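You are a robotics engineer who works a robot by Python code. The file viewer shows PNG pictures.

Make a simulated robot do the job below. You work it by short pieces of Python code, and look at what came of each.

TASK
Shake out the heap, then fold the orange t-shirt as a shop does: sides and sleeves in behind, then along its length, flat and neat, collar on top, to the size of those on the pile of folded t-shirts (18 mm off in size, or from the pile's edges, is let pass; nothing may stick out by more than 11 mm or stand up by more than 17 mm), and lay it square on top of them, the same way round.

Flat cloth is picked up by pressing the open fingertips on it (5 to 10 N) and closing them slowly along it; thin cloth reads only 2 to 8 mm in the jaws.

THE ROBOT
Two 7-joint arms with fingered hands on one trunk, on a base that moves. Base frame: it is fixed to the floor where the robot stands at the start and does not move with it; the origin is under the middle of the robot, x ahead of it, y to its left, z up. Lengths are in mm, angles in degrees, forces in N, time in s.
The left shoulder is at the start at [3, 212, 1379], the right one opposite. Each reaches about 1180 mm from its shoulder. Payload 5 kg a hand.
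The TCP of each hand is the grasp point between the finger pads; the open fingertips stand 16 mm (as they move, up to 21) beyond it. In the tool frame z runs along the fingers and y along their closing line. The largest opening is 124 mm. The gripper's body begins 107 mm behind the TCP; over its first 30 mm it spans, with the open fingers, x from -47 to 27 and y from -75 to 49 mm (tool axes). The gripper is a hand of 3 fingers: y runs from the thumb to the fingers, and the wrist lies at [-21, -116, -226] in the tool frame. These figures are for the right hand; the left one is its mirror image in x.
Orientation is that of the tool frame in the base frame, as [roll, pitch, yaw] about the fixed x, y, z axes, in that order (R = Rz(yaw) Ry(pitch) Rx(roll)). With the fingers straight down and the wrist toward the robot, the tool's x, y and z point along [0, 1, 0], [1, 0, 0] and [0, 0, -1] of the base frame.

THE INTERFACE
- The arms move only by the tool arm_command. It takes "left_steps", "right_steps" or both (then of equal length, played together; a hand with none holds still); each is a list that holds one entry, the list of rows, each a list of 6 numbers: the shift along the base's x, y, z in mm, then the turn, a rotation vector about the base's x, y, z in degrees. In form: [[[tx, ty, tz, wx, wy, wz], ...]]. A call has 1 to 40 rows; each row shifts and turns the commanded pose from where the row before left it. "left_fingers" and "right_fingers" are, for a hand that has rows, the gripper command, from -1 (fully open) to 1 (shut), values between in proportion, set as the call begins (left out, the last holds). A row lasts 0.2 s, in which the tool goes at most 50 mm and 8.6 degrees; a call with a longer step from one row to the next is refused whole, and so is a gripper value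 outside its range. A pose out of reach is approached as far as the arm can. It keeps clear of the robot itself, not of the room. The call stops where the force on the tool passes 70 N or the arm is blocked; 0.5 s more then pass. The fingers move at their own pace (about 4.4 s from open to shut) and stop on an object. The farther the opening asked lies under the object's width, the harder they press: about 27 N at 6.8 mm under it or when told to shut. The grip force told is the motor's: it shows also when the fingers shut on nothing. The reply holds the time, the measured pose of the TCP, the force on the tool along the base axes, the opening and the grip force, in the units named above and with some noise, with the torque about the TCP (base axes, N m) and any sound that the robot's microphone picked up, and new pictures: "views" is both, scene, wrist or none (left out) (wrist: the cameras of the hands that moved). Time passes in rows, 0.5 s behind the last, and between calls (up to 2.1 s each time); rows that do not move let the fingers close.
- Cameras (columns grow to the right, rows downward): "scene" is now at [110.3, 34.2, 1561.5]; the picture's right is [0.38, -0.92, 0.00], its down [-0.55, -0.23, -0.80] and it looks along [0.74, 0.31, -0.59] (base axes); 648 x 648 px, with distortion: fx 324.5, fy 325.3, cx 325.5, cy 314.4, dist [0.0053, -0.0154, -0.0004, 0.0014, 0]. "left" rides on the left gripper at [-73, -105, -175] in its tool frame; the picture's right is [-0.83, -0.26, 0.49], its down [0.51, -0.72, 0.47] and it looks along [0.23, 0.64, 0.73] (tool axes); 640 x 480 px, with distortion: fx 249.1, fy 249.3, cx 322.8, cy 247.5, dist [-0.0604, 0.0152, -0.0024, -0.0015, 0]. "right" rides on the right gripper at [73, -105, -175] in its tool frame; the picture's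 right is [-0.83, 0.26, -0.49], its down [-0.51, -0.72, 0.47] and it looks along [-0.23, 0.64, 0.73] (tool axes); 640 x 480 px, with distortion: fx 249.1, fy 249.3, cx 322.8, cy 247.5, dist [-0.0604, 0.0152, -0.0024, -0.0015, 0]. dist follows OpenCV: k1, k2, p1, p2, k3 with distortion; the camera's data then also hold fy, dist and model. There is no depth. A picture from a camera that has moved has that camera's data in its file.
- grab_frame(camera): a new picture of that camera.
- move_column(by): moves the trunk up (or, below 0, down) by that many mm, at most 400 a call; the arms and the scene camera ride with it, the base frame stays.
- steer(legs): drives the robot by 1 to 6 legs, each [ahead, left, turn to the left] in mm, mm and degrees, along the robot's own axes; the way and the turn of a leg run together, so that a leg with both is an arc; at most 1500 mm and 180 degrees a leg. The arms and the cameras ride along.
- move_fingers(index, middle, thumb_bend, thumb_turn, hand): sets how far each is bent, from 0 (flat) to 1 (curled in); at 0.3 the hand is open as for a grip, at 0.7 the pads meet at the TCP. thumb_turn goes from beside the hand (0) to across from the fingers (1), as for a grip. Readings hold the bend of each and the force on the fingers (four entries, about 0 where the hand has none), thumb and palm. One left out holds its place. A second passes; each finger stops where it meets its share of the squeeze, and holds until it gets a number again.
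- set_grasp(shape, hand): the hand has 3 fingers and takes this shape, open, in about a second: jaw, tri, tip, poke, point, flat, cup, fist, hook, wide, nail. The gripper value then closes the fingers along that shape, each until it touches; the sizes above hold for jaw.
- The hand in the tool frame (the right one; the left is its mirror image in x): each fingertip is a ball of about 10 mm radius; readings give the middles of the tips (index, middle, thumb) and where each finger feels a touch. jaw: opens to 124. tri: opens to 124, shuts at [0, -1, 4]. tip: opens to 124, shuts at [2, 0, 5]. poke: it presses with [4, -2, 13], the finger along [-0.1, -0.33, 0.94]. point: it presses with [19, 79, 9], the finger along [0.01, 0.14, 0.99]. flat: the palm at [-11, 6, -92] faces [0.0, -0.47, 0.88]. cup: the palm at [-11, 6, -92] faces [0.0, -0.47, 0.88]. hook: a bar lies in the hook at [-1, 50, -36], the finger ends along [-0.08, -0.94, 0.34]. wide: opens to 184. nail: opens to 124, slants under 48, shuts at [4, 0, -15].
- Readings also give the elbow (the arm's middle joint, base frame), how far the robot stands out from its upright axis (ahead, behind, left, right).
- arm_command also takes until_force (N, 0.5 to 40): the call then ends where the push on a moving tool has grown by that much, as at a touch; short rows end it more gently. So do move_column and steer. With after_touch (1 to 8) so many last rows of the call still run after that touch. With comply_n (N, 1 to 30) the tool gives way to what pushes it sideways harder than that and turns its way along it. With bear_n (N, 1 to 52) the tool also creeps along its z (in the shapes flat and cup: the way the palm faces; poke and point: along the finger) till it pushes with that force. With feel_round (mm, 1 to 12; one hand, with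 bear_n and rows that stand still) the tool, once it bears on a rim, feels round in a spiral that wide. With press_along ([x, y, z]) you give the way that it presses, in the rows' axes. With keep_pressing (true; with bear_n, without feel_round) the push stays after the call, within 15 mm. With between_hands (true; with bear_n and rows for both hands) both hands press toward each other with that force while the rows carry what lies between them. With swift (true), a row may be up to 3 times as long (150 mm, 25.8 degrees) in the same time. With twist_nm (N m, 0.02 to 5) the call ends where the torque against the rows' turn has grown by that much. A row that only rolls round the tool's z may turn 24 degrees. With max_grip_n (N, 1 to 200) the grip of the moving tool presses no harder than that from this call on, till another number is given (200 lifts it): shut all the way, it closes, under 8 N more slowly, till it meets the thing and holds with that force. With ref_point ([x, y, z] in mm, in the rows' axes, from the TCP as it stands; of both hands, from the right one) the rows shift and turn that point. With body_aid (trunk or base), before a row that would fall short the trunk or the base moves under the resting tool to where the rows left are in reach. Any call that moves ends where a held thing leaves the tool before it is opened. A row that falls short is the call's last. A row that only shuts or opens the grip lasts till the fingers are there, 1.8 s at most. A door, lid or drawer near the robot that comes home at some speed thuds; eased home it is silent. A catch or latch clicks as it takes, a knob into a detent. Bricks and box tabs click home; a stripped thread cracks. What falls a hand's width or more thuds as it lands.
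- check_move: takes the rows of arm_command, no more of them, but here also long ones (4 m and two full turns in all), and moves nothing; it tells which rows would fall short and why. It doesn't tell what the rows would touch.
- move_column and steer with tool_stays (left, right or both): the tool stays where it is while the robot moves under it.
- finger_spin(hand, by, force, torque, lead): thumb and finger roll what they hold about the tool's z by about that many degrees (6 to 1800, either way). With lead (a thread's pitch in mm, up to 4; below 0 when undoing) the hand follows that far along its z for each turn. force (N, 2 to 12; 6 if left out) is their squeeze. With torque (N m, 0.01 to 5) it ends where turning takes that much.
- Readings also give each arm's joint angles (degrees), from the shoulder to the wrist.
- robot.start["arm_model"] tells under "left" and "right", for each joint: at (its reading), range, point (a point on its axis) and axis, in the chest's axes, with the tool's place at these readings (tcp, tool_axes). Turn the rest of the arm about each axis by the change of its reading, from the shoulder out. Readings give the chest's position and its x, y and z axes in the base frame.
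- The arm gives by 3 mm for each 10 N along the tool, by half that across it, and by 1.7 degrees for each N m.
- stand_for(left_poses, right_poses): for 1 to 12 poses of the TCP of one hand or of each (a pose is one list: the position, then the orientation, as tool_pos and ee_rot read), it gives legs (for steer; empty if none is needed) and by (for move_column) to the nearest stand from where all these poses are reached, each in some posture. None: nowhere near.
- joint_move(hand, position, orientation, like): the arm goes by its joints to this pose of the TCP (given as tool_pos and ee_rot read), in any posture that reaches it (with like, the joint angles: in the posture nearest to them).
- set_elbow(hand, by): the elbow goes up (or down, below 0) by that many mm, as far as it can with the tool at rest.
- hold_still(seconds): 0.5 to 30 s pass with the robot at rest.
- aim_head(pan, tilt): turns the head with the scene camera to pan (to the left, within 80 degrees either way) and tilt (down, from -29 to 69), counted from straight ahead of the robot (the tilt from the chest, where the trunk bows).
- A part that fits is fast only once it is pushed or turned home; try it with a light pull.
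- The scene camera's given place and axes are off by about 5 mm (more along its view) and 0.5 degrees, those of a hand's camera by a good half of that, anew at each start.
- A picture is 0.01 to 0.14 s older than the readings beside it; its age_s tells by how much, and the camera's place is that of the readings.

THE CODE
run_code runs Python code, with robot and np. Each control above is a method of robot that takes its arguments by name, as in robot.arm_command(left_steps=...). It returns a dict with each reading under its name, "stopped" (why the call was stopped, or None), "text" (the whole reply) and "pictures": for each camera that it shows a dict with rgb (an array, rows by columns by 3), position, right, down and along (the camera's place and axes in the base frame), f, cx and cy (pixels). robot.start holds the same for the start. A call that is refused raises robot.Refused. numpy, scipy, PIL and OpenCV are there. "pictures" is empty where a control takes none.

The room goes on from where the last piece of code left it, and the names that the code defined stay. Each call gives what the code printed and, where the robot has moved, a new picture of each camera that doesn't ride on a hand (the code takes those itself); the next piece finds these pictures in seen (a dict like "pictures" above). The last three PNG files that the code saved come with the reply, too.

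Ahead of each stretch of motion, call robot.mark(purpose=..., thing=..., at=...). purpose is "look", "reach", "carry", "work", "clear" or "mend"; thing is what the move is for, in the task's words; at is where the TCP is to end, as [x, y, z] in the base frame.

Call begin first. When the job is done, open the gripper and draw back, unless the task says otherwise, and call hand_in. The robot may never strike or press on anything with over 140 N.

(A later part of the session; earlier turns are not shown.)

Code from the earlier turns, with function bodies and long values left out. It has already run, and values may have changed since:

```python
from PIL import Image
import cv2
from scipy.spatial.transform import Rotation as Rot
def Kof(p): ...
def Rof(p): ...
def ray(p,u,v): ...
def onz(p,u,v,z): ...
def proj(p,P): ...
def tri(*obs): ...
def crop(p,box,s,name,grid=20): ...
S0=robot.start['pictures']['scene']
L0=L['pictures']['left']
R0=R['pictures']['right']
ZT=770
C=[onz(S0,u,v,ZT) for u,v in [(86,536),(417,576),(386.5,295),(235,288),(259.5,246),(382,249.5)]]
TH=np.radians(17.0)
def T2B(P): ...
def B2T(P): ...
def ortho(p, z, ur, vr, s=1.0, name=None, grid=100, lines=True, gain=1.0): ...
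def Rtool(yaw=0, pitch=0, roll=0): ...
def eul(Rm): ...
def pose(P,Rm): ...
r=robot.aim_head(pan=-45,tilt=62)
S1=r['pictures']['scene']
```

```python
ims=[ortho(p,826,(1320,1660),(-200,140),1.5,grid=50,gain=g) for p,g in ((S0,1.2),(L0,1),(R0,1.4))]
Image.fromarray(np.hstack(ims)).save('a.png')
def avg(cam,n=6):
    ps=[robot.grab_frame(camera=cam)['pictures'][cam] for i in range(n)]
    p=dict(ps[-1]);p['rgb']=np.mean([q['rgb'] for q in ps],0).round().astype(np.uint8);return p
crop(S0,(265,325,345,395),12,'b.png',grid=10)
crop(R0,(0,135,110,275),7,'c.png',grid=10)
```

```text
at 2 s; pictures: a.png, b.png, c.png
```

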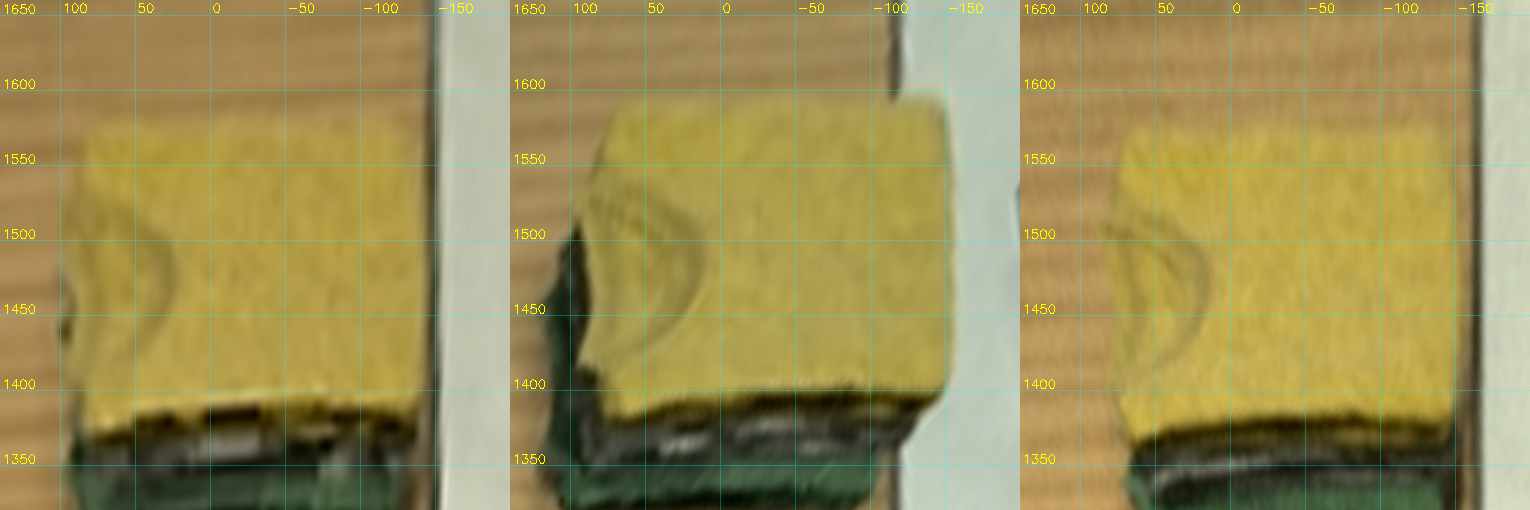

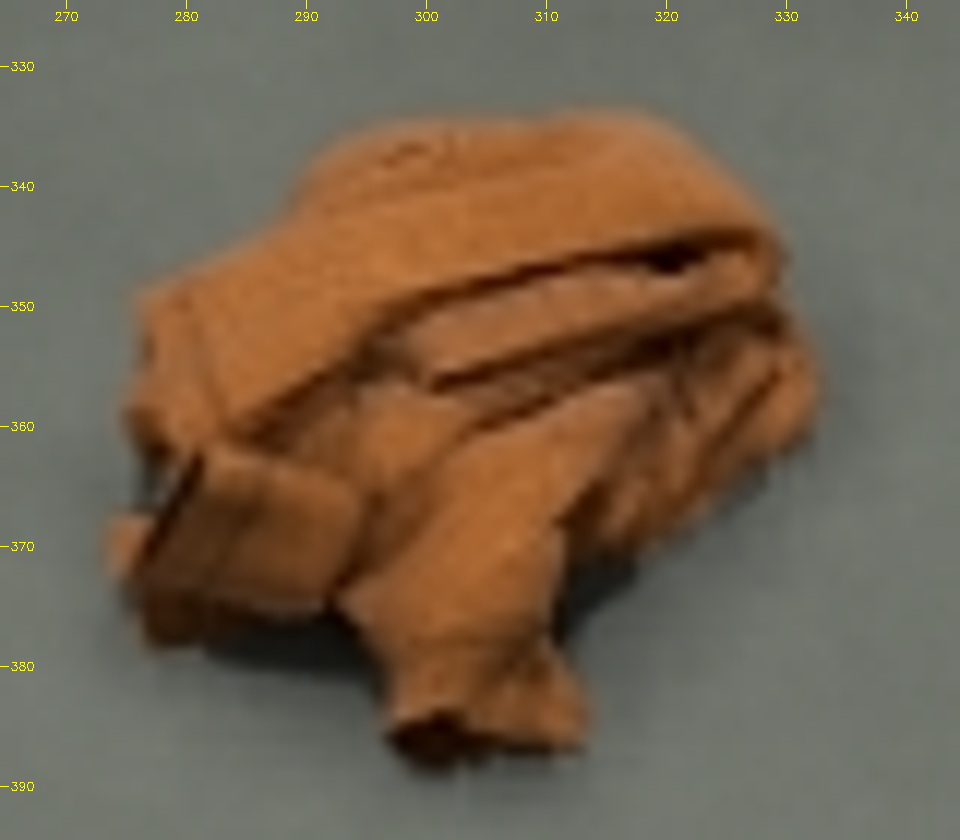

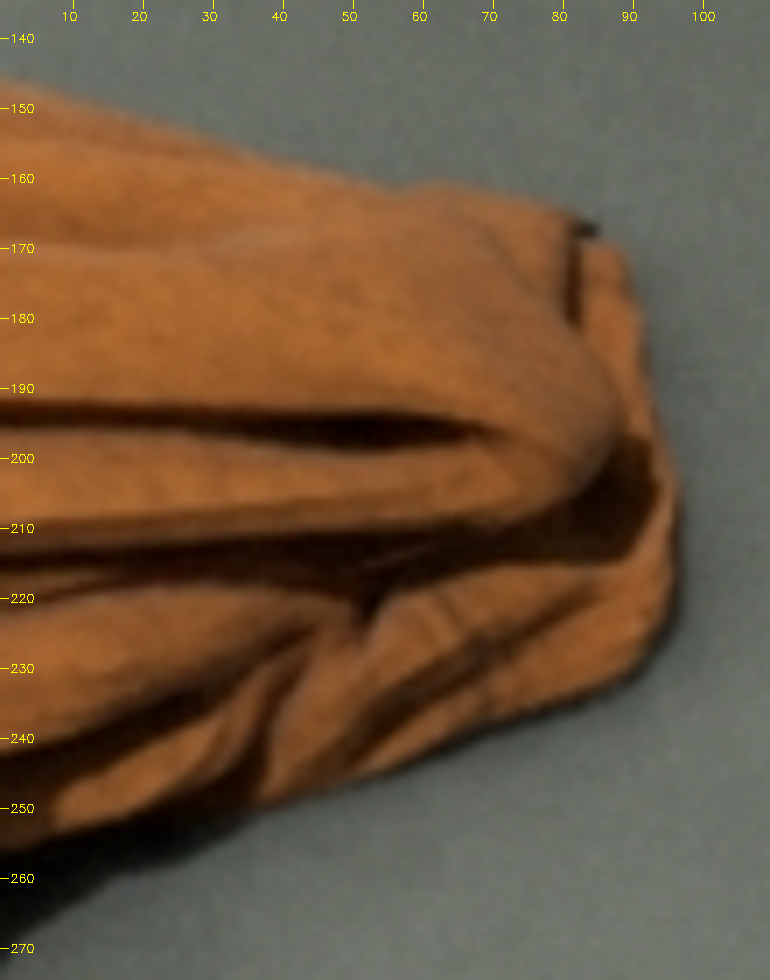

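```python
from scipy.spatial.transform import Slerp
from scipy.interpolate import CubicSpline, PchipInterpolator
ST=dict(r)
def upd(r):
    for k,v in r.items():
        if k!='pictures': ST[k]=v
    return r
def cur(h): return B2T(np.array(ST[h+'_tool_pos'])), Rot.from_euler('xyz',ST[h+'_ee_rot'],degrees=True).as_matrix()
def ypr(Rm):
    R0_=np.array([[0,1,0],[1,0,0],[0,0,-1.]]).T
    a=(Rot.from_euler('z',-TH)*Rot.from_matrix(Rm@R0_.T)).as_euler('ZYX',degrees=True);return np.array([a[0],-a[1],a[2]])
def show(r=None):
    if r is not None: upd(r);print('stopped:',r['stopped'])
    for h in ('left','right'):
        P,Rm=cur(h)
        print(h,'P',P.round(1),'ypr',ypr(Rm).round(1),'F',B2T(np.array(ST[h+'_contact_force'])).round(1),'w',ST[h+'_width'],'g',ST[h+'_grip_force'],'elbow',B2T(np.array(ST[h+'_elbow'])).round(),'q',np.round(ST[h+'_joint angles']))
    x,y,hd=ST['robot x, y, heading'];print('t',ST['t'],'base',B2T([x,y,0]).round()[:2],round(hd-np.degrees(TH),1),'out',ST['stands out'],'chest',B2T(ST['chest position']).round())
def sample(h,wps,start=None):
    P0,R0_=start if start is not None else cur(h)
    Ps=[P0];Rs=[R0_]
    for w in wps:
        Ps.append(np.array(w[0],float));Rs.append(w[1] if len(w)>1 and w[1] is not None else Rs[-1])
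    return np.array(Ps),Rot.from_matrix(np.array(Rs))
def plan(left=None,right=None,v=40,w=7,smooth=True,n=None,ease=True):
    # waypoints (table frame); both hands must have the same number of waypoints, and pass them together
    D={h:sample(h,x) for h,x in (('left',left),('right',right)) if x is not None}
    seg=np.max([np.maximum(np.linalg.norm(np.diff(P,axis=0),axis=1)/v,np.degrees((R[1:]*R[:-1].inv()).magnitude())/w) for P,R in D.values()],0)
    seg=np.maximum(seg,1e-3);t=np.r_[0,np.cumsum(seg)]
    N=n or max(2,int(np.ceil(t[-1]+(1.5 if ease else 0))))
    while True:
        wt=np.ones(N)
        if ease and N>=5: wt[[0,-1]]=.4;wt[[1,-2]]=.85
        s=np.r_[0,np.cumsum(wt)];s=np.clip(s/s[-1]*t[-1],0,t[-1]);out={};ok=True
        for h,(P,R) in D.items():
            Q=PchipInterpolator(t,P)(s) if smooth and len(P)>2 else np.c_[[np.interp(s,t,P[:,i]) for i in range(3)]].T
            Rr=Slerp(t,R)(s)
            rows=np.c_[np.diff(T2B(Q),axis=0),np.degrees((Rr[1:]*Rr[:-1].inv()).as_rotvec())]
            if np.linalg.norm(rows[:,:3],axis=1).max()>49.5 or np.linalg.norm(rows[:,3:],axis=1).max()>8.5: ok=False
            out[h+'_steps']=[rows.round(3).tolist()]
        if ok: return out
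        N+=1
def chk(pl):
    r=robot.check_move(**pl);print(r['text'][:900]);return r
def go(left=None,right=None,v=40,w=7,smooth=True,n=None,ease=True,pad=0,quiet=False,**kw):
    pl=plan(left,right,v,w,smooth,n,ease)
    for k in pl: pl[k][0]+= [[0]*6]*pad
    N=len(list(pl.values())[0][0])
    for i in range(0,N,40):
        r=robot.arm_command(**{k:[x[0][i:i+40]] for k,x in pl.items()},**kw);upd(r)
        if r['stopped']: break
    if not quiet: show(r)
    return r
def mark(purpose,thing,P): robot.mark(purpose=purpose,thing=thing,at=[round(float(x),1) for x in T2B(P)])
def fing(wd): return float(np.clip(1-2*wd/124,-1,1))
lw=[(B2T([690,230,1040]),Rtool(-17))];rw=[(B2T([660,-90,1040]),Rtool(-17))]
chk(plan(lw,rw))
print(B2T(tri((S0,281.5,362.5),(L0,441,256))[0]),B2T(tri((S0,276,349),(L0,405,248))[0]),B2T(tri((S0,313,387),(L0,501,240))[0]),B2T(tri((S0,297,386),(L0,488,258))[0]))
mark('reach','heap of the orange t-shirt',lw[0][0])
r=go(lw,rw)
```

```text
every row is in reach
left fingertips at the last pose, as now bent (base frame): [[761.0, 221.0, 1036.0], [761.0, 246.0, 1035.0], [618.0, 230.0, 1038.0]]
right fingertips at the last pose, as now bent (base frame): [[731.0, -81.0, 1036.0], [732.0, -106.0, 1035.0], [588.0, -90.0, 1038.0]]
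[834.76618554 207.92324418 829.6       ] [900.35825296 238.79492525 826.7       ] [792.05062536 101.04185704 779.1       ] [782.1707651  149.44545568 789.4       ]
stopped: None
left P [ 726.3   18.1 1039.5] ypr [-17.1  -0.2   0. ] F [ 0.2 -0.1 -0.1] w 123.7 g 0.0 elbow [337. 266. 989.] q [ 34.  18.  -9. 110.  16. -98.  14.]
right P [ 604.8 -278.8 1039.5] ypr [-16.9   0.2   0.1] F [ 0.   0.  -0.5] w 123.7 g 0.1 elbow [ 162. -493. 1067.] q [ 47.  29. -41. 114.  24. -95.  47.]
t 4.4 base [ 3. -2.] -17.0 out [780.0, 260.0, 430.0, 520.0] chest [ -17.    5. 1381.]
at 4 s; pictures: scene
```

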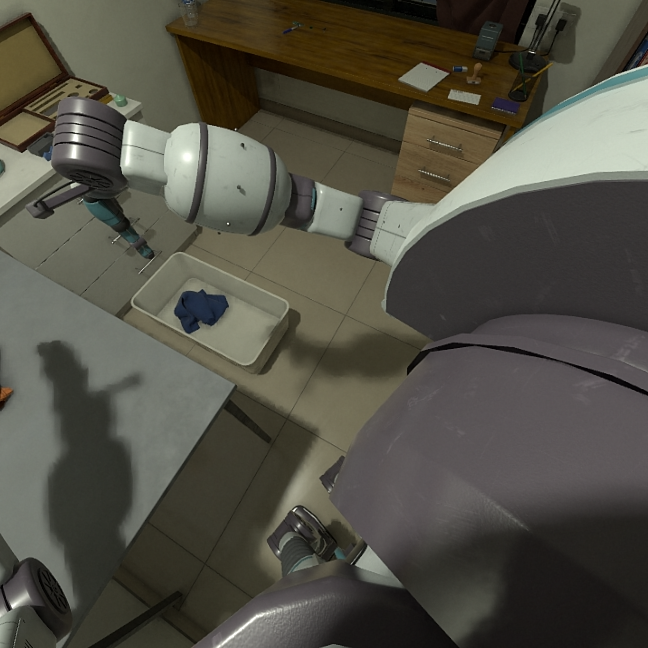

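```python
mark('reach','heap of the orange t-shirt',[790,250,1040])
r=robot.steer(legs=[[95,38,17]]);show(r)
r=robot.aim_head(pan=8,tilt=50);upd(r)
S=avg('scene');Lp=avg('left');Rp=avg('right')
Image.fromarray(np.hstack([Lp['rgb'],Rp['rgb']])).save('a.png')
```

```text
stopped: None
left P [ 791.1  252.4 1040.3] ypr [-0.2 -0.   0.1] F [ 0.3 -0.2  0.4] w 123.7 g 0.1 elbow [345. 376. 989.] q [ 34.  18.  -9. 110.  16. -97.  14.]
right P [ 760.1  -66.7 1039.9] ypr [-0.   0.1 -0. ] F [-0.2 -0.1  0.1] w 123.7 g 0.1 elbow [ 399. -400. 1067.] q [ 47.  29. -41. 114.  24. -96.  47.]
t 6.3 base [97. 24.] -0.3 out [780.0, 260.0, 430.0, 510.0] chest [  84.   24. 1382.]
at 8 s; pictures: scene, a.png
```

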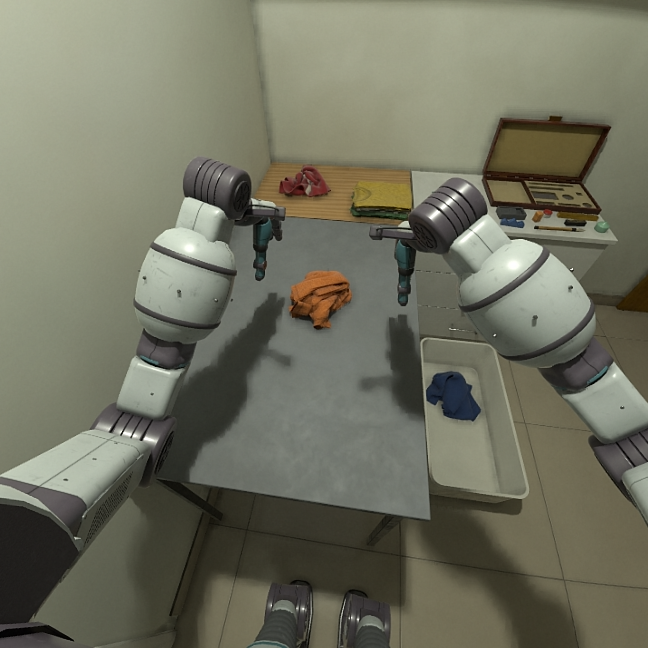

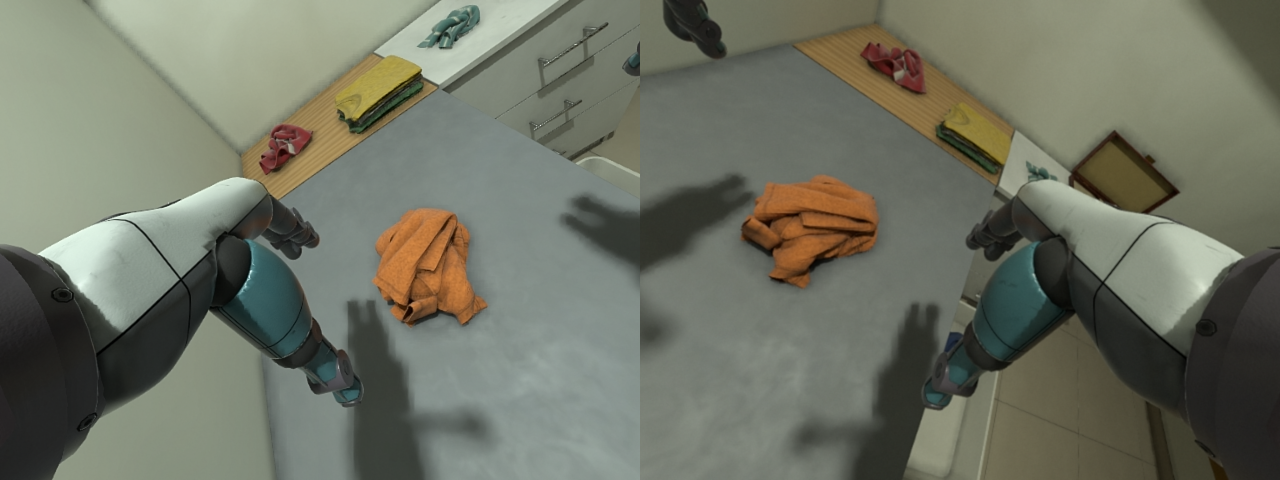

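```python
crop(Lp,(360,195,500,335),7,'a.png',grid=10);crop(Rp,(90,165,250,300),7,'b.png',grid=10)
ims=[ortho(p,ZT,(300,1400),(-250,600),0.6,grid=100,gain=g) for p,g in ((S,1.2),(Lp,1),(Rp,1.4))]
Image.fromarray(np.hstack(ims)).save('c.png')
```

```text
at 8 s; pictures: a.png, b.png, c.png
```

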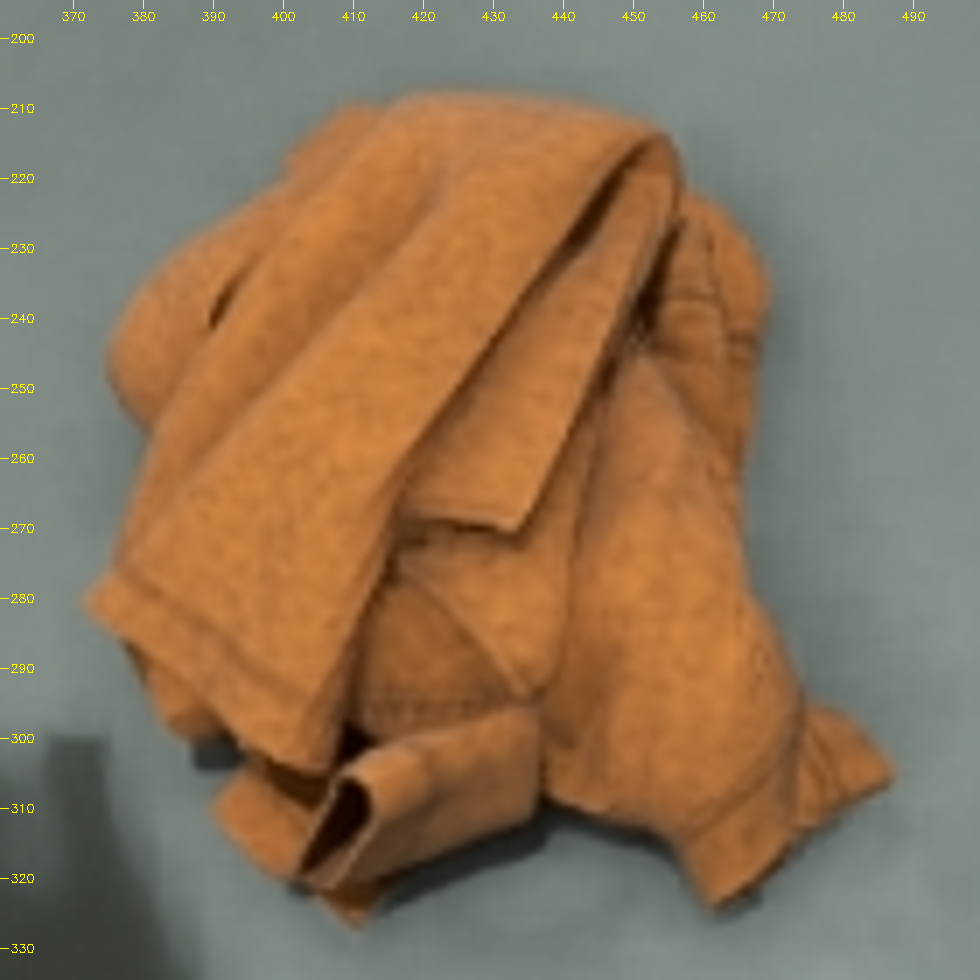

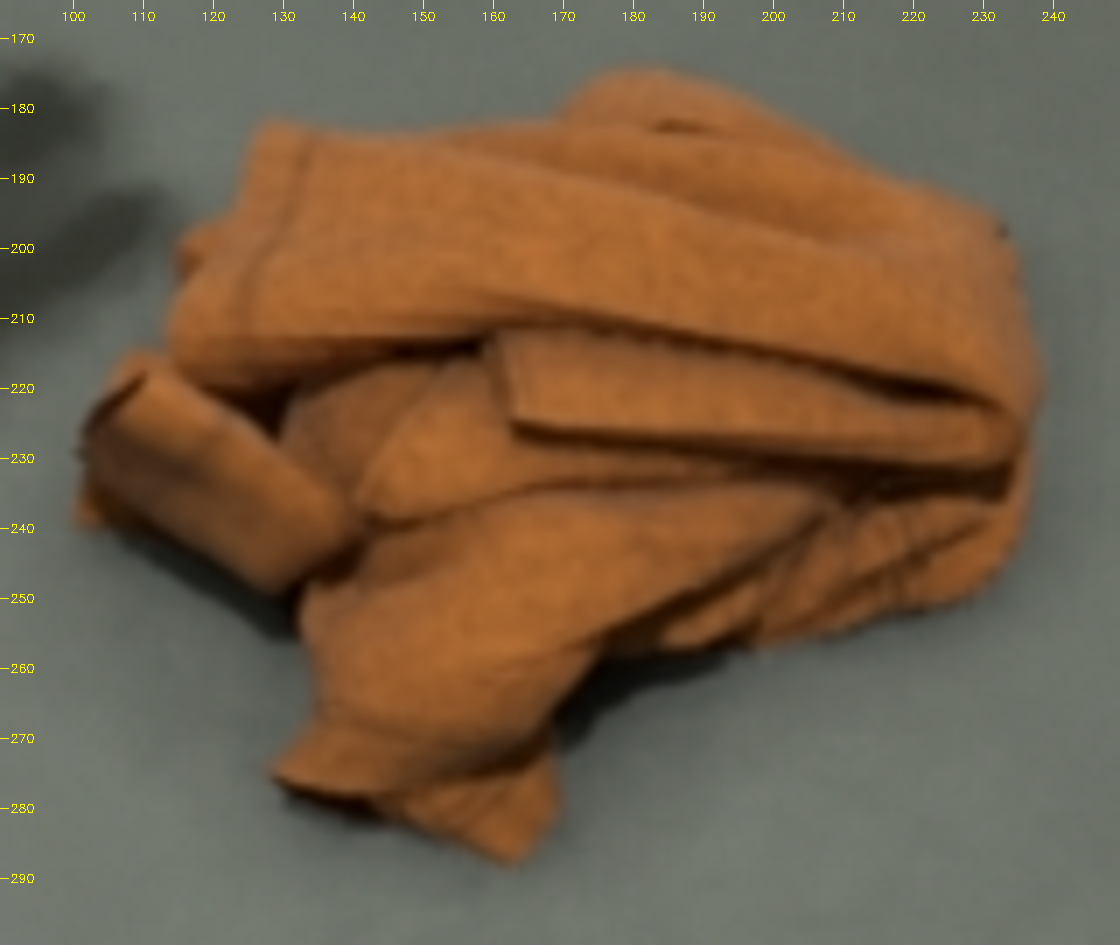

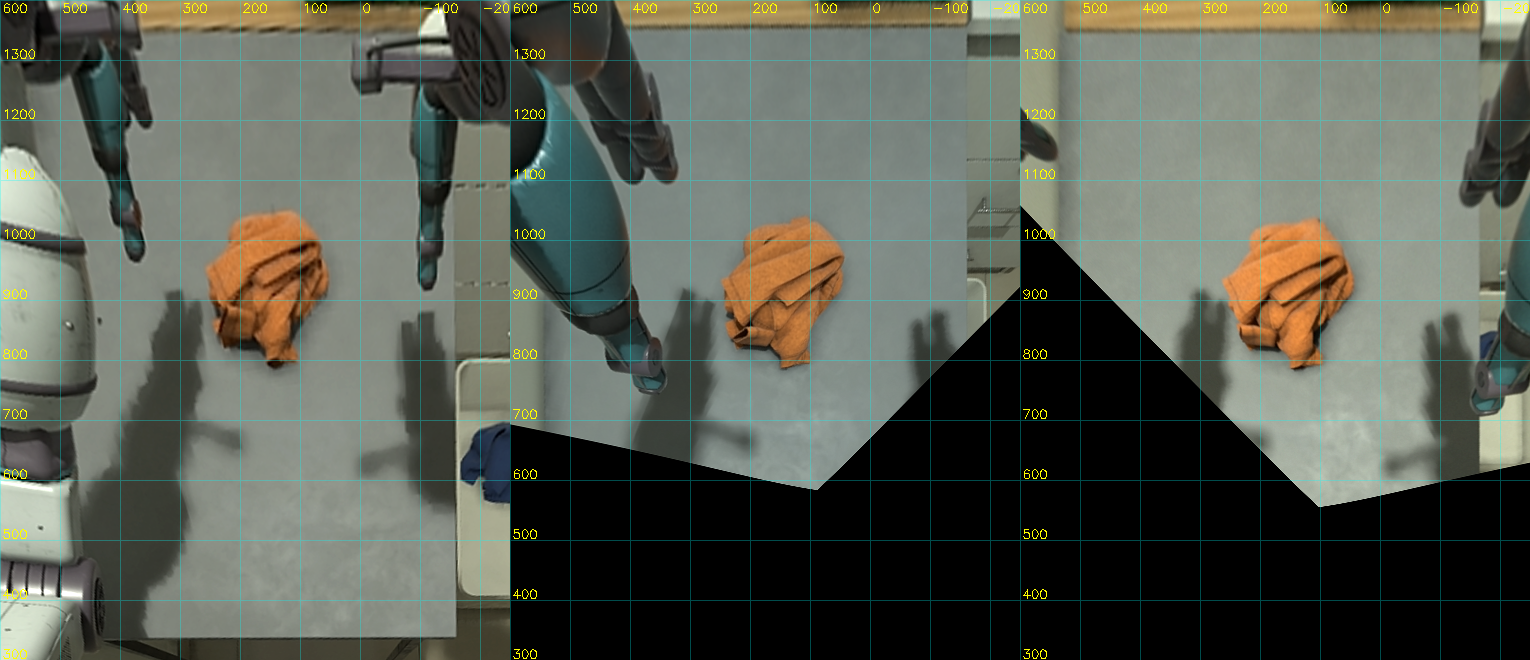

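```python
def T3(*obs):
    X,e=tri(*obs);return B2T(X).round(1),e
print(T3((Lp,462,324),(Rp,128.5,276)),T3((Lp,487,305),(Rp,163,288)),T3((Lp,433,270),(Rp,163,225)),T3((Lp,405,305),(Rp,114,213)))
mark('reach','corner of the orange t-shirt',[800,128,790])
r=go(left=[([798,128,860],Rtool(0))],left_fingers=fing(54),v=30)
print(ST['left_fingertips'])
Lp=avg('left',3);Image.fromarray(Lp['rgb']).resize((1280,960),Image.BICUBIC).save('a.png')
```

```text
(array([785.7, 147.5, 771. ]), [0.7, 0.7]) (array([796.7,  98.2, 760.6]), [1.1, 1.1]) (array([861.4, 143.2, 829.7]), [1.6, 1.6]) (array([838.6, 207.6, 823.2]), [2.1, 2.1])
stopped: None
left P [798.2 127.8 860.3] ypr [-0.2 -0.1  0.2] F [ 0.4 -0.  -0.3] w 52.8 g 0.0 elbow [298. 322. 950.] q [ 27.  12. -23.  99.   4. -79.  24.]
right P [ 760.1  -66.7 1039.7] ypr [-0.   0.1 -0. ] F [-0.2 -0.   0.2] w 123.7 g 0.1 elbow [ 399. -400. 1067.] q [ 47.  29. -41. 114.  24. -95.  47.]
t 10.8 base [97. 24.] -0.3 out [780.0, 260.0, 380.0, 510.0] chest [  83.   24. 1382.]
[[-8.2, 37.1, 5.0], [16.0, 35.9, 4.6], [-0.2, -37.4, 4.0]]
at 11 s; pictures: scene, a.png
```

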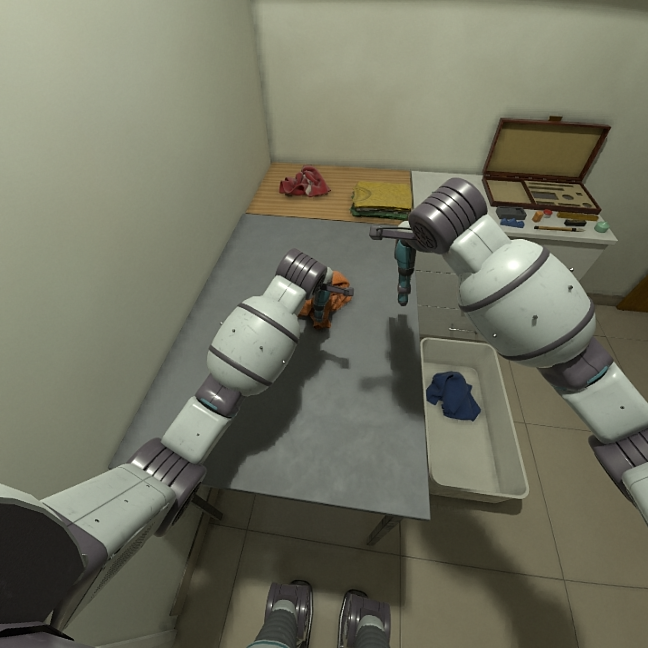

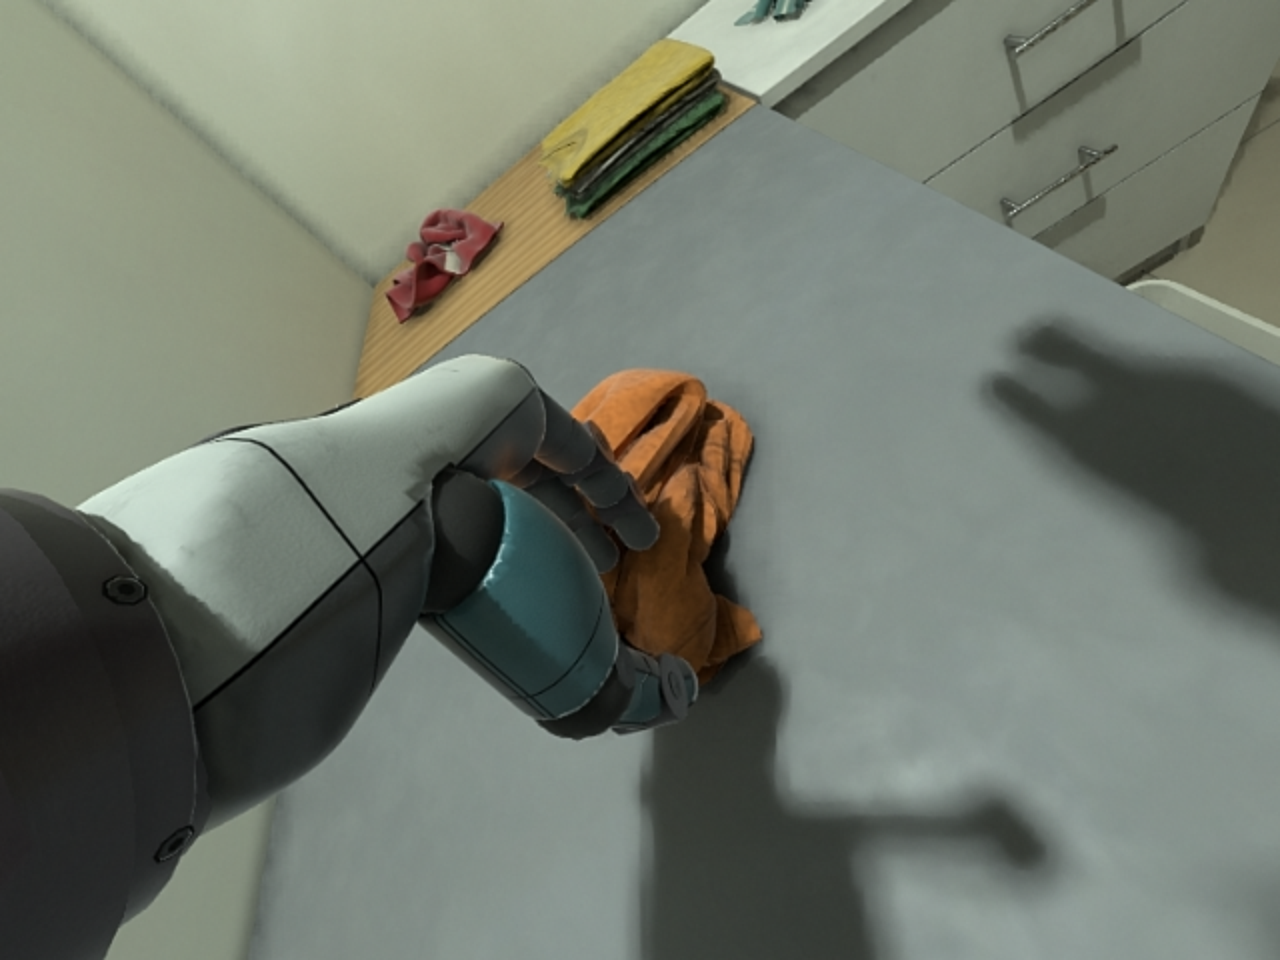

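```python
go(left=[([800,126,812],Rtool(0))],v=20,quiet=True)
r=robot.arm_command(left_steps=[[[0,0,-4,0,0,0]]*14],until_force=5);show(r)
print(r['text'])
Lp=avg('left',3);crop(Lp,(240,170,440,400),4,'a.png')
```

```text
stopped: stopped in row 4 (left hand): the force on the tool changed by as much as was asked; the commanded pose now lies on the row's line, as far along as the tool got
left P [800.8 126.  807.1] ypr [ 0.3  0.7 -0.2] F [0.1 0.2 3. ] w 53.6 g 0.1 elbow [283. 316. 941.] q [ 25.  11. -23.  94.   2. -72.  25.]
right P [ 760.2  -66.8 1039.8] ypr [-0.   0.1 -0. ] F [0.5 0.2 0.4] w 123.7 g 0.1 elbow [ 399. -400. 1067.] q [ 47.  29. -41. 114.  24. -96.  47.]
t 13.5 base [97. 24.] -0.3 out [780.0, 260.0, 380.0, 520.0] chest [  83.   24. 1382.]
t: 13.5
left_tool_pos: [729.0, 354.6, 807.1]
left_ee_rot: [179.3, 0.2, 107.3]
left_contact_force: [0.0, 0.2, 3.0]
left_torque: [0.01, -0.06, -0.02]
left_width: 53.6
left_grip_force: 0.1
left_shape: jaw
left_bend: [0.53, 0.53, 0.53, 1.0]
left_finger forces: [0.0, 0.0, 0.0, 0.1, 0.0, 0.0]
left_fingertips: [[-8.6, 35.9, 4.8], [15.5, 36.5, 5.5], [-0.2, -37.4, 4.0]]
left_joint angles: [24.8, 11.4, -22.9, 93.9, 2.4, -71.6, 25.0]
left_elbow: [178.1, 385.0, 941.0]
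right_tool_pos: [746.5, 158.4, 1039.8]
right_ee_rot: [179.9, 0.0, 107.0]
right_contact_force: [0.4, 0.3, 0.4]
right_torque: [-0.06, 0.09, -0.01]
right_width: 123.7
right_grip_force: 0.1
right_shape: jaw
right_bend: [0.3, 0.3, 0.3, 0.97]
right_finger forces: [0.1, 0.0, 0.0, 0.0, 0.1, 0.0]
right_fingertips: [[8.7, 70.8, 4.4], [-15.6, 72.9, 5.2], [0.1, -72.3, 2.0]]
right_joint angles: [46.6, 29.1, -41.2, 114.0, 23.6, -95.5, 46.6]
right_elbow: [499.1, -266.1, 1066.9]
left joints allow a turn about the tool's z of: [210.0, -140.0]
trunk travel left (down, up): [-564.0, -1.0]
robot x, y, heading: [86.2, 51.0, 16.7]
stands out: [780.0, 260.0, 380.0, 520.0]
chest position: [72.8, 47.3, 1381.9]
chest axes: [[0.9504, 0.2887, -0.1155], [-0.2906, 0.9568, 0.0], [0.1105, 0.0335, 0.9933]]
head pan, tilt: [8.1, 50.0]
stopped in row 4 (left hand): the force on the tool changed by as much as was asked; the commanded pose now lies on the row's line, as far along as the tool got
at 14 s; pictures: scene, a.png
```

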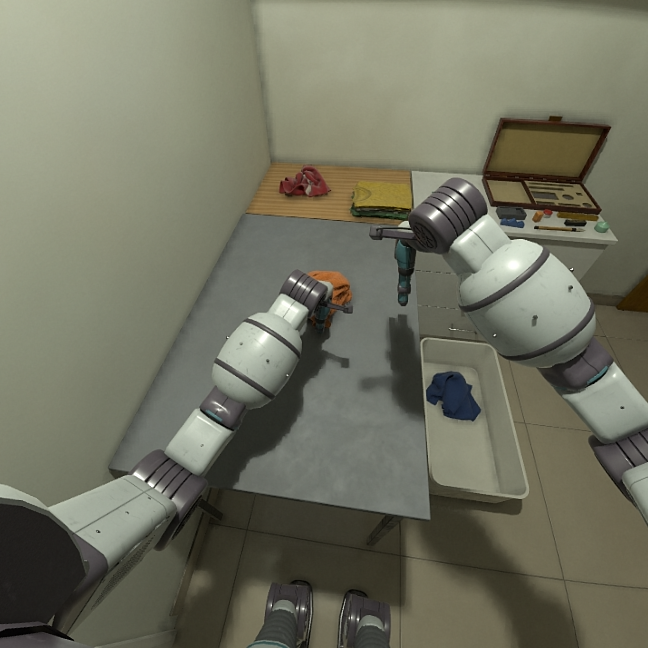

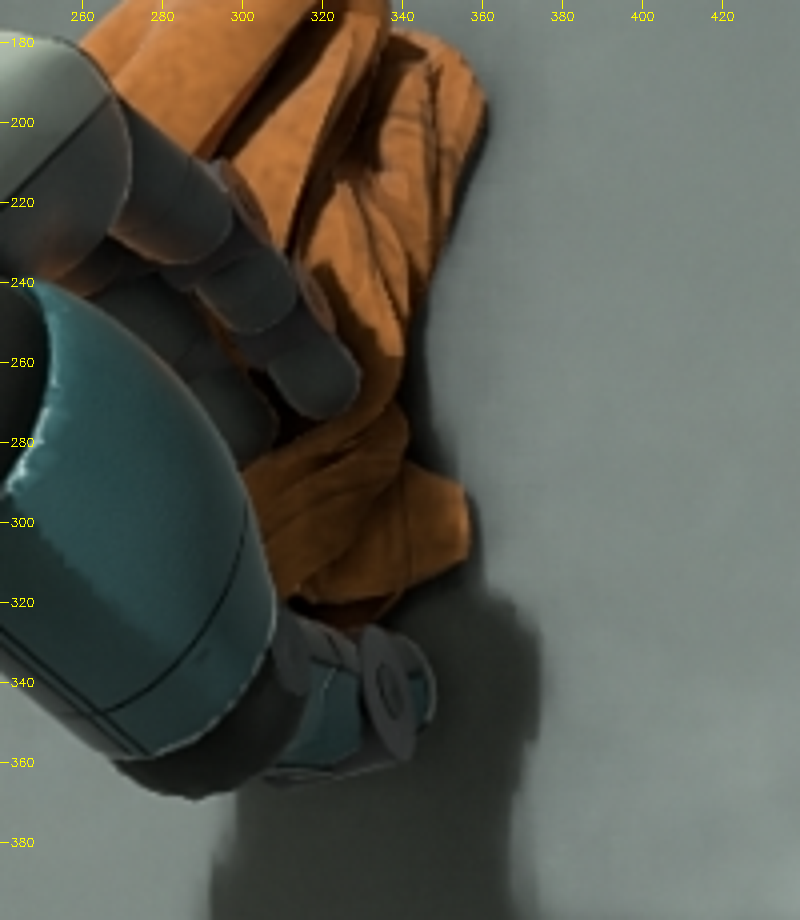

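```python
r=go(left=[([796,126,797],Rtool(0,14))],n=6,pad=3,bear_n=7)
print(ST['left_finger forces'],ST['left_fingertips'])
Lp=avg('left',3);Rp=avg('right',3);a=crop(Lp,(240,170,440,400),4,'a.png');b=crop(Rp,(60,130,260,360),4,'a.png');Image.fromarray(np.hstack([a,b])).save('a.png')
```

```text
stopped: None
left P [794.8 126.2 804.1] ypr [-0.  13.2  0. ] F [ 1.1 -0.1  7.5] w 52.6 g 0.1 elbow [231. 324. 925.] q [ 18.  12. -23.  98.  -6. -58.  29.]
right P [ 759.7  -66.9 1040.2] ypr [-0.   0.2 -0. ] F [-0.  -0.1  0.1] w 123.7 g 0.0 elbow [ 399. -400. 1067.] q [ 47.  29. -41. 114.  24. -96.  47.]
t 15.9 base [97. 24.] -0.3 out [760.0, 260.0, 380.0, 520.0] chest [  83.   24. 1382.]
[0.0, 0.0, 0.0, 0.0, 6.8, 0.1] [[-8.6, 35.9, 4.8], [16.2, 36.3, 4.6], [-0.2, -37.4, 4.0]]
at 16 s; pictures: scene, a.png
```

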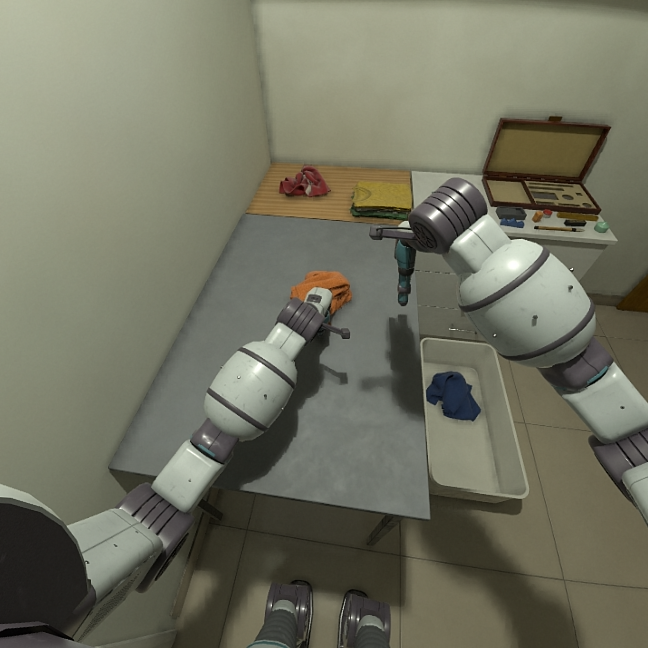

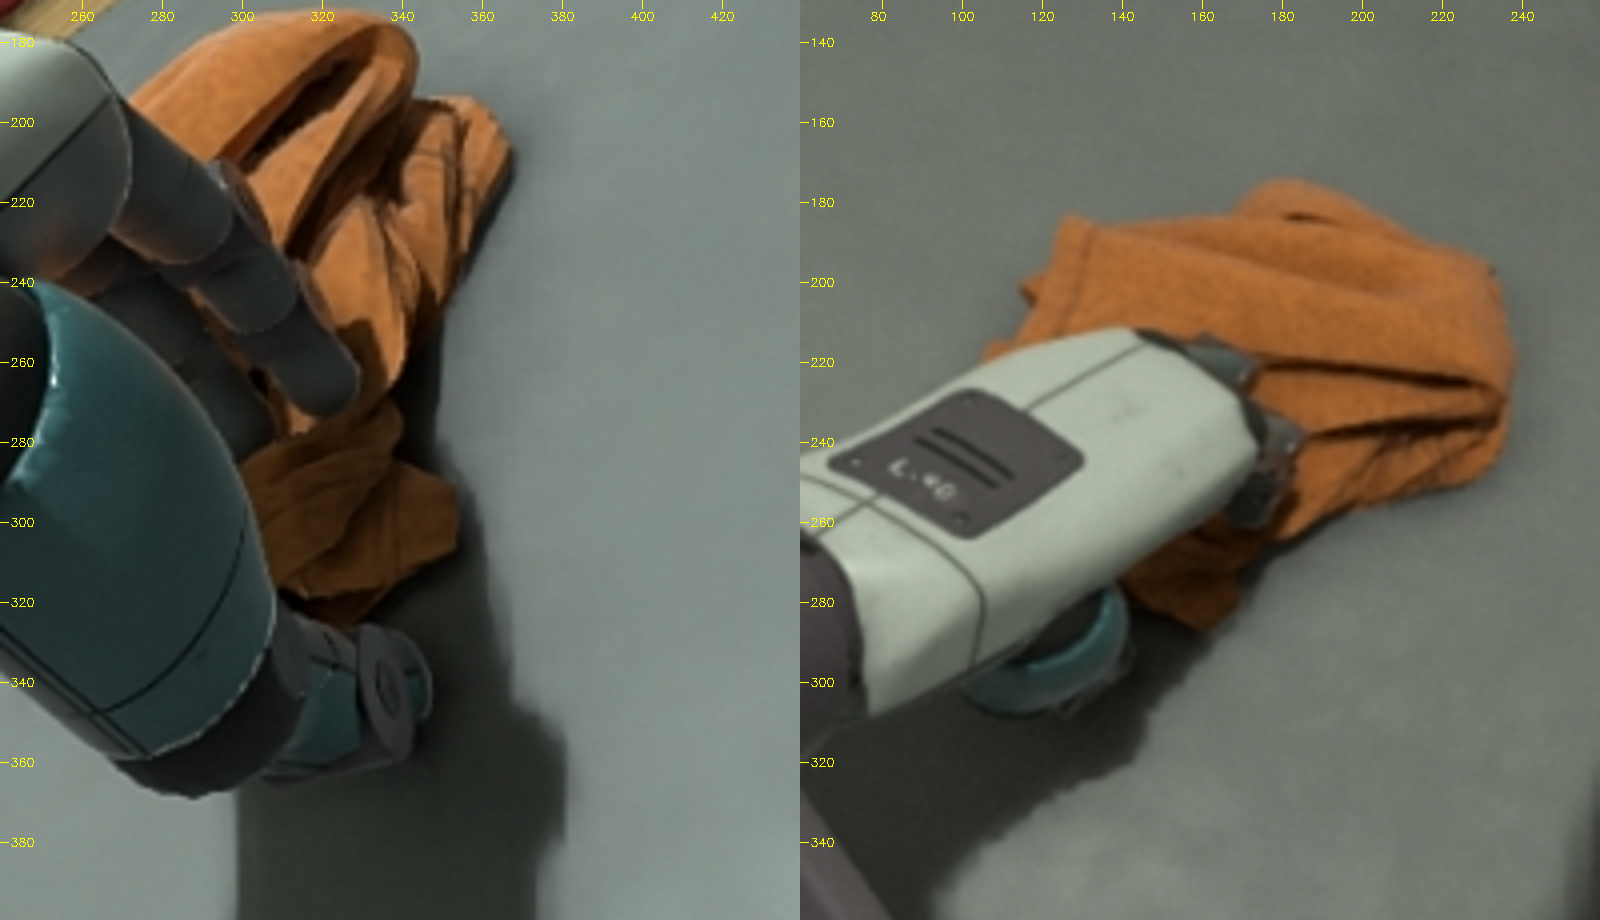

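```python
r=robot.arm_command(left_steps=[[[0,0,-0.7,0,0,0]]*9+[[0]*6]*3],left_fingers=1);show(r)
print(ST['left_finger forces'],ST['left_fingertips'])
Lp=avg('left',3);a=crop(Lp,(240,170,440,400),4,'a.png')
```

```text
stopped: None
left P [794.8 126.  798.8] ypr [-0.  13.8  0.2] F [ 0.2 -0.5  9.9] w 0.0 g 26.7 elbow [228. 323. 924.] q [ 18.  12. -23.  98.  -7. -57.  29.]
right P [ 759.7  -67.1 1039.7] ypr [-0.   0.1 -0. ] F [0.3 0.2 0.1] w 123.7 g 0.1 elbow [ 398. -400. 1067.] q [ 46.  29. -41. 114.  24. -95.  47.]
t 20.7 base [97. 24.] -0.3 out [750.0, 260.0, 380.0, 520.0] chest [  82.   24. 1382.]
[0.0, 0.0, 0.1, 0.0, 0.0, 0.1] [[-8.8, 0.1, 3.4], [16.3, 9.1, 4.7], [3.2, -5.7, 1.7]]
at 21 s; pictures: scene, a.png
```

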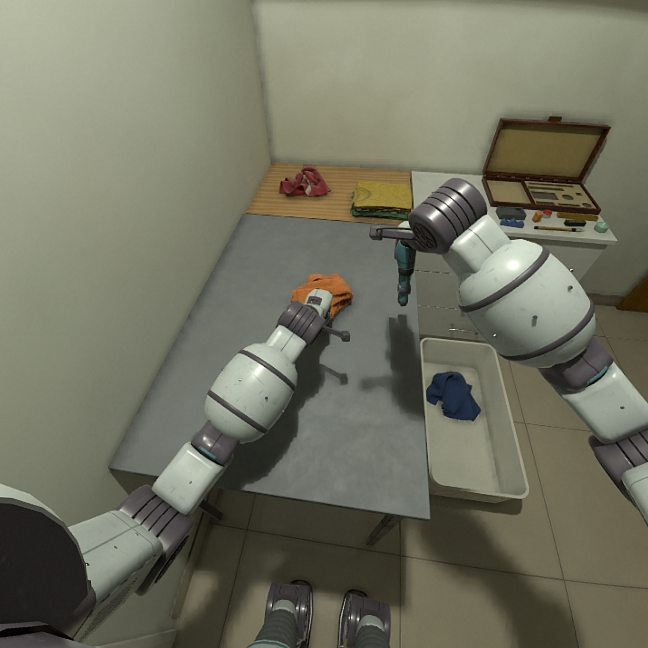

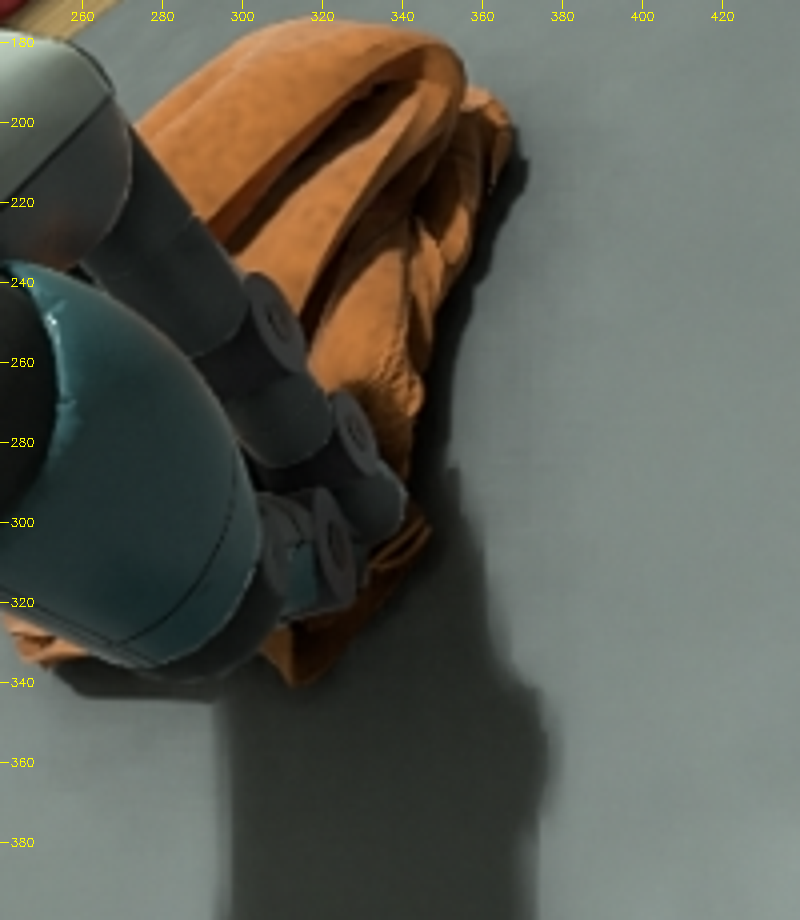

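```python
mark('work','shake out the orange t-shirt',[740,160,1420])
r=go(left=[([795,128,890],Rtool(0,14))],v=20)
print(ST['left_finger forces'],ST['left_fingertips'])
Lp=avg('left',2);Rp=avg('right',2);a=crop(Lp,(240,170,440,400),4,'a.png');b=crop(Rp,(40,110,240,340),4,'a.png');Image.fromarray(np.hstack([a,b])).save('a.png')
```

```text
stopped: None
left P [794.2 127.8 883.7] ypr [-0.1 13.5  0. ] F [ 0.1 -0.2 -0.4] w 0.0 g 26.6 elbow [250. 327. 932.] q [ 21.  13. -22. 106.  -4. -68.  26.]
right P [ 760.5  -66.9 1039.7] ypr [-0.   0.1 -0. ] F [0.1 0.2 0.1] w 123.7 g 0.0 elbow [ 399. -400. 1067.] q [ 47.  29. -41. 114.  24. -96.  47.]
t 23.1 base [97. 24.] -0.3 out [750.0, 260.0, 380.0, 520.0] chest [  83.   24. 1382.]
[0.1, 0.0, 0.1, 0.0, 0.0, 0.0] [[-8.8, 0.1, 3.4], [17.3, 9.1, 4.7], [3.2, -5.7, 1.7]]
at 23 s; pictures: scene, a.png
```

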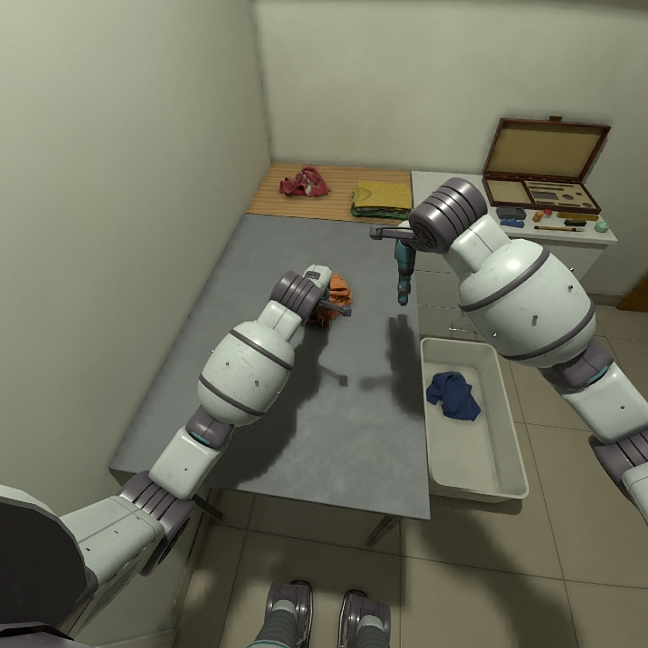

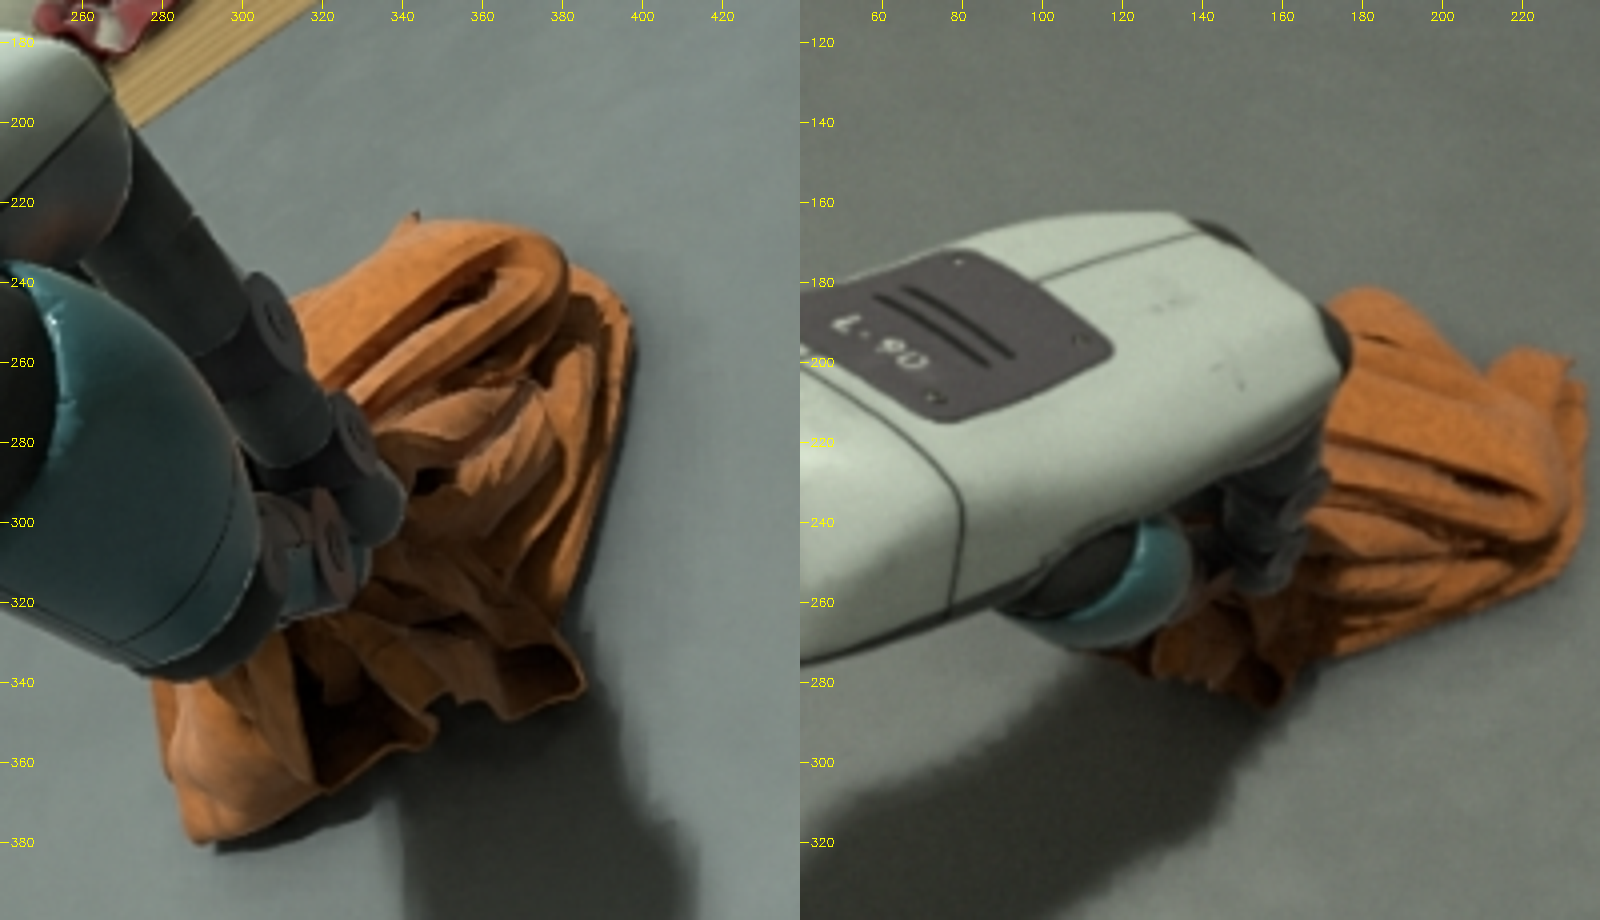

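```python
Lp=avg('left',6);Rp=avg('right',6);S=avg('scene',6)
crop(Lp,(260,205,420,395),6,'a.png',grid=10);crop(Rp,(100,165,250,300),7,'b.png',grid=10)
ZT=779
ims=[ortho(p,800,(700,1080),(0,320),1.6,grid=50,gain=g) for p,g in ((S,1.2),(Lp,1.2),(Rp,1.4))]
Image.fromarray(np.hstack(ims)).save('c.png')
```

```text
at 23 s; pictures: a.png, b.png, c.png
```

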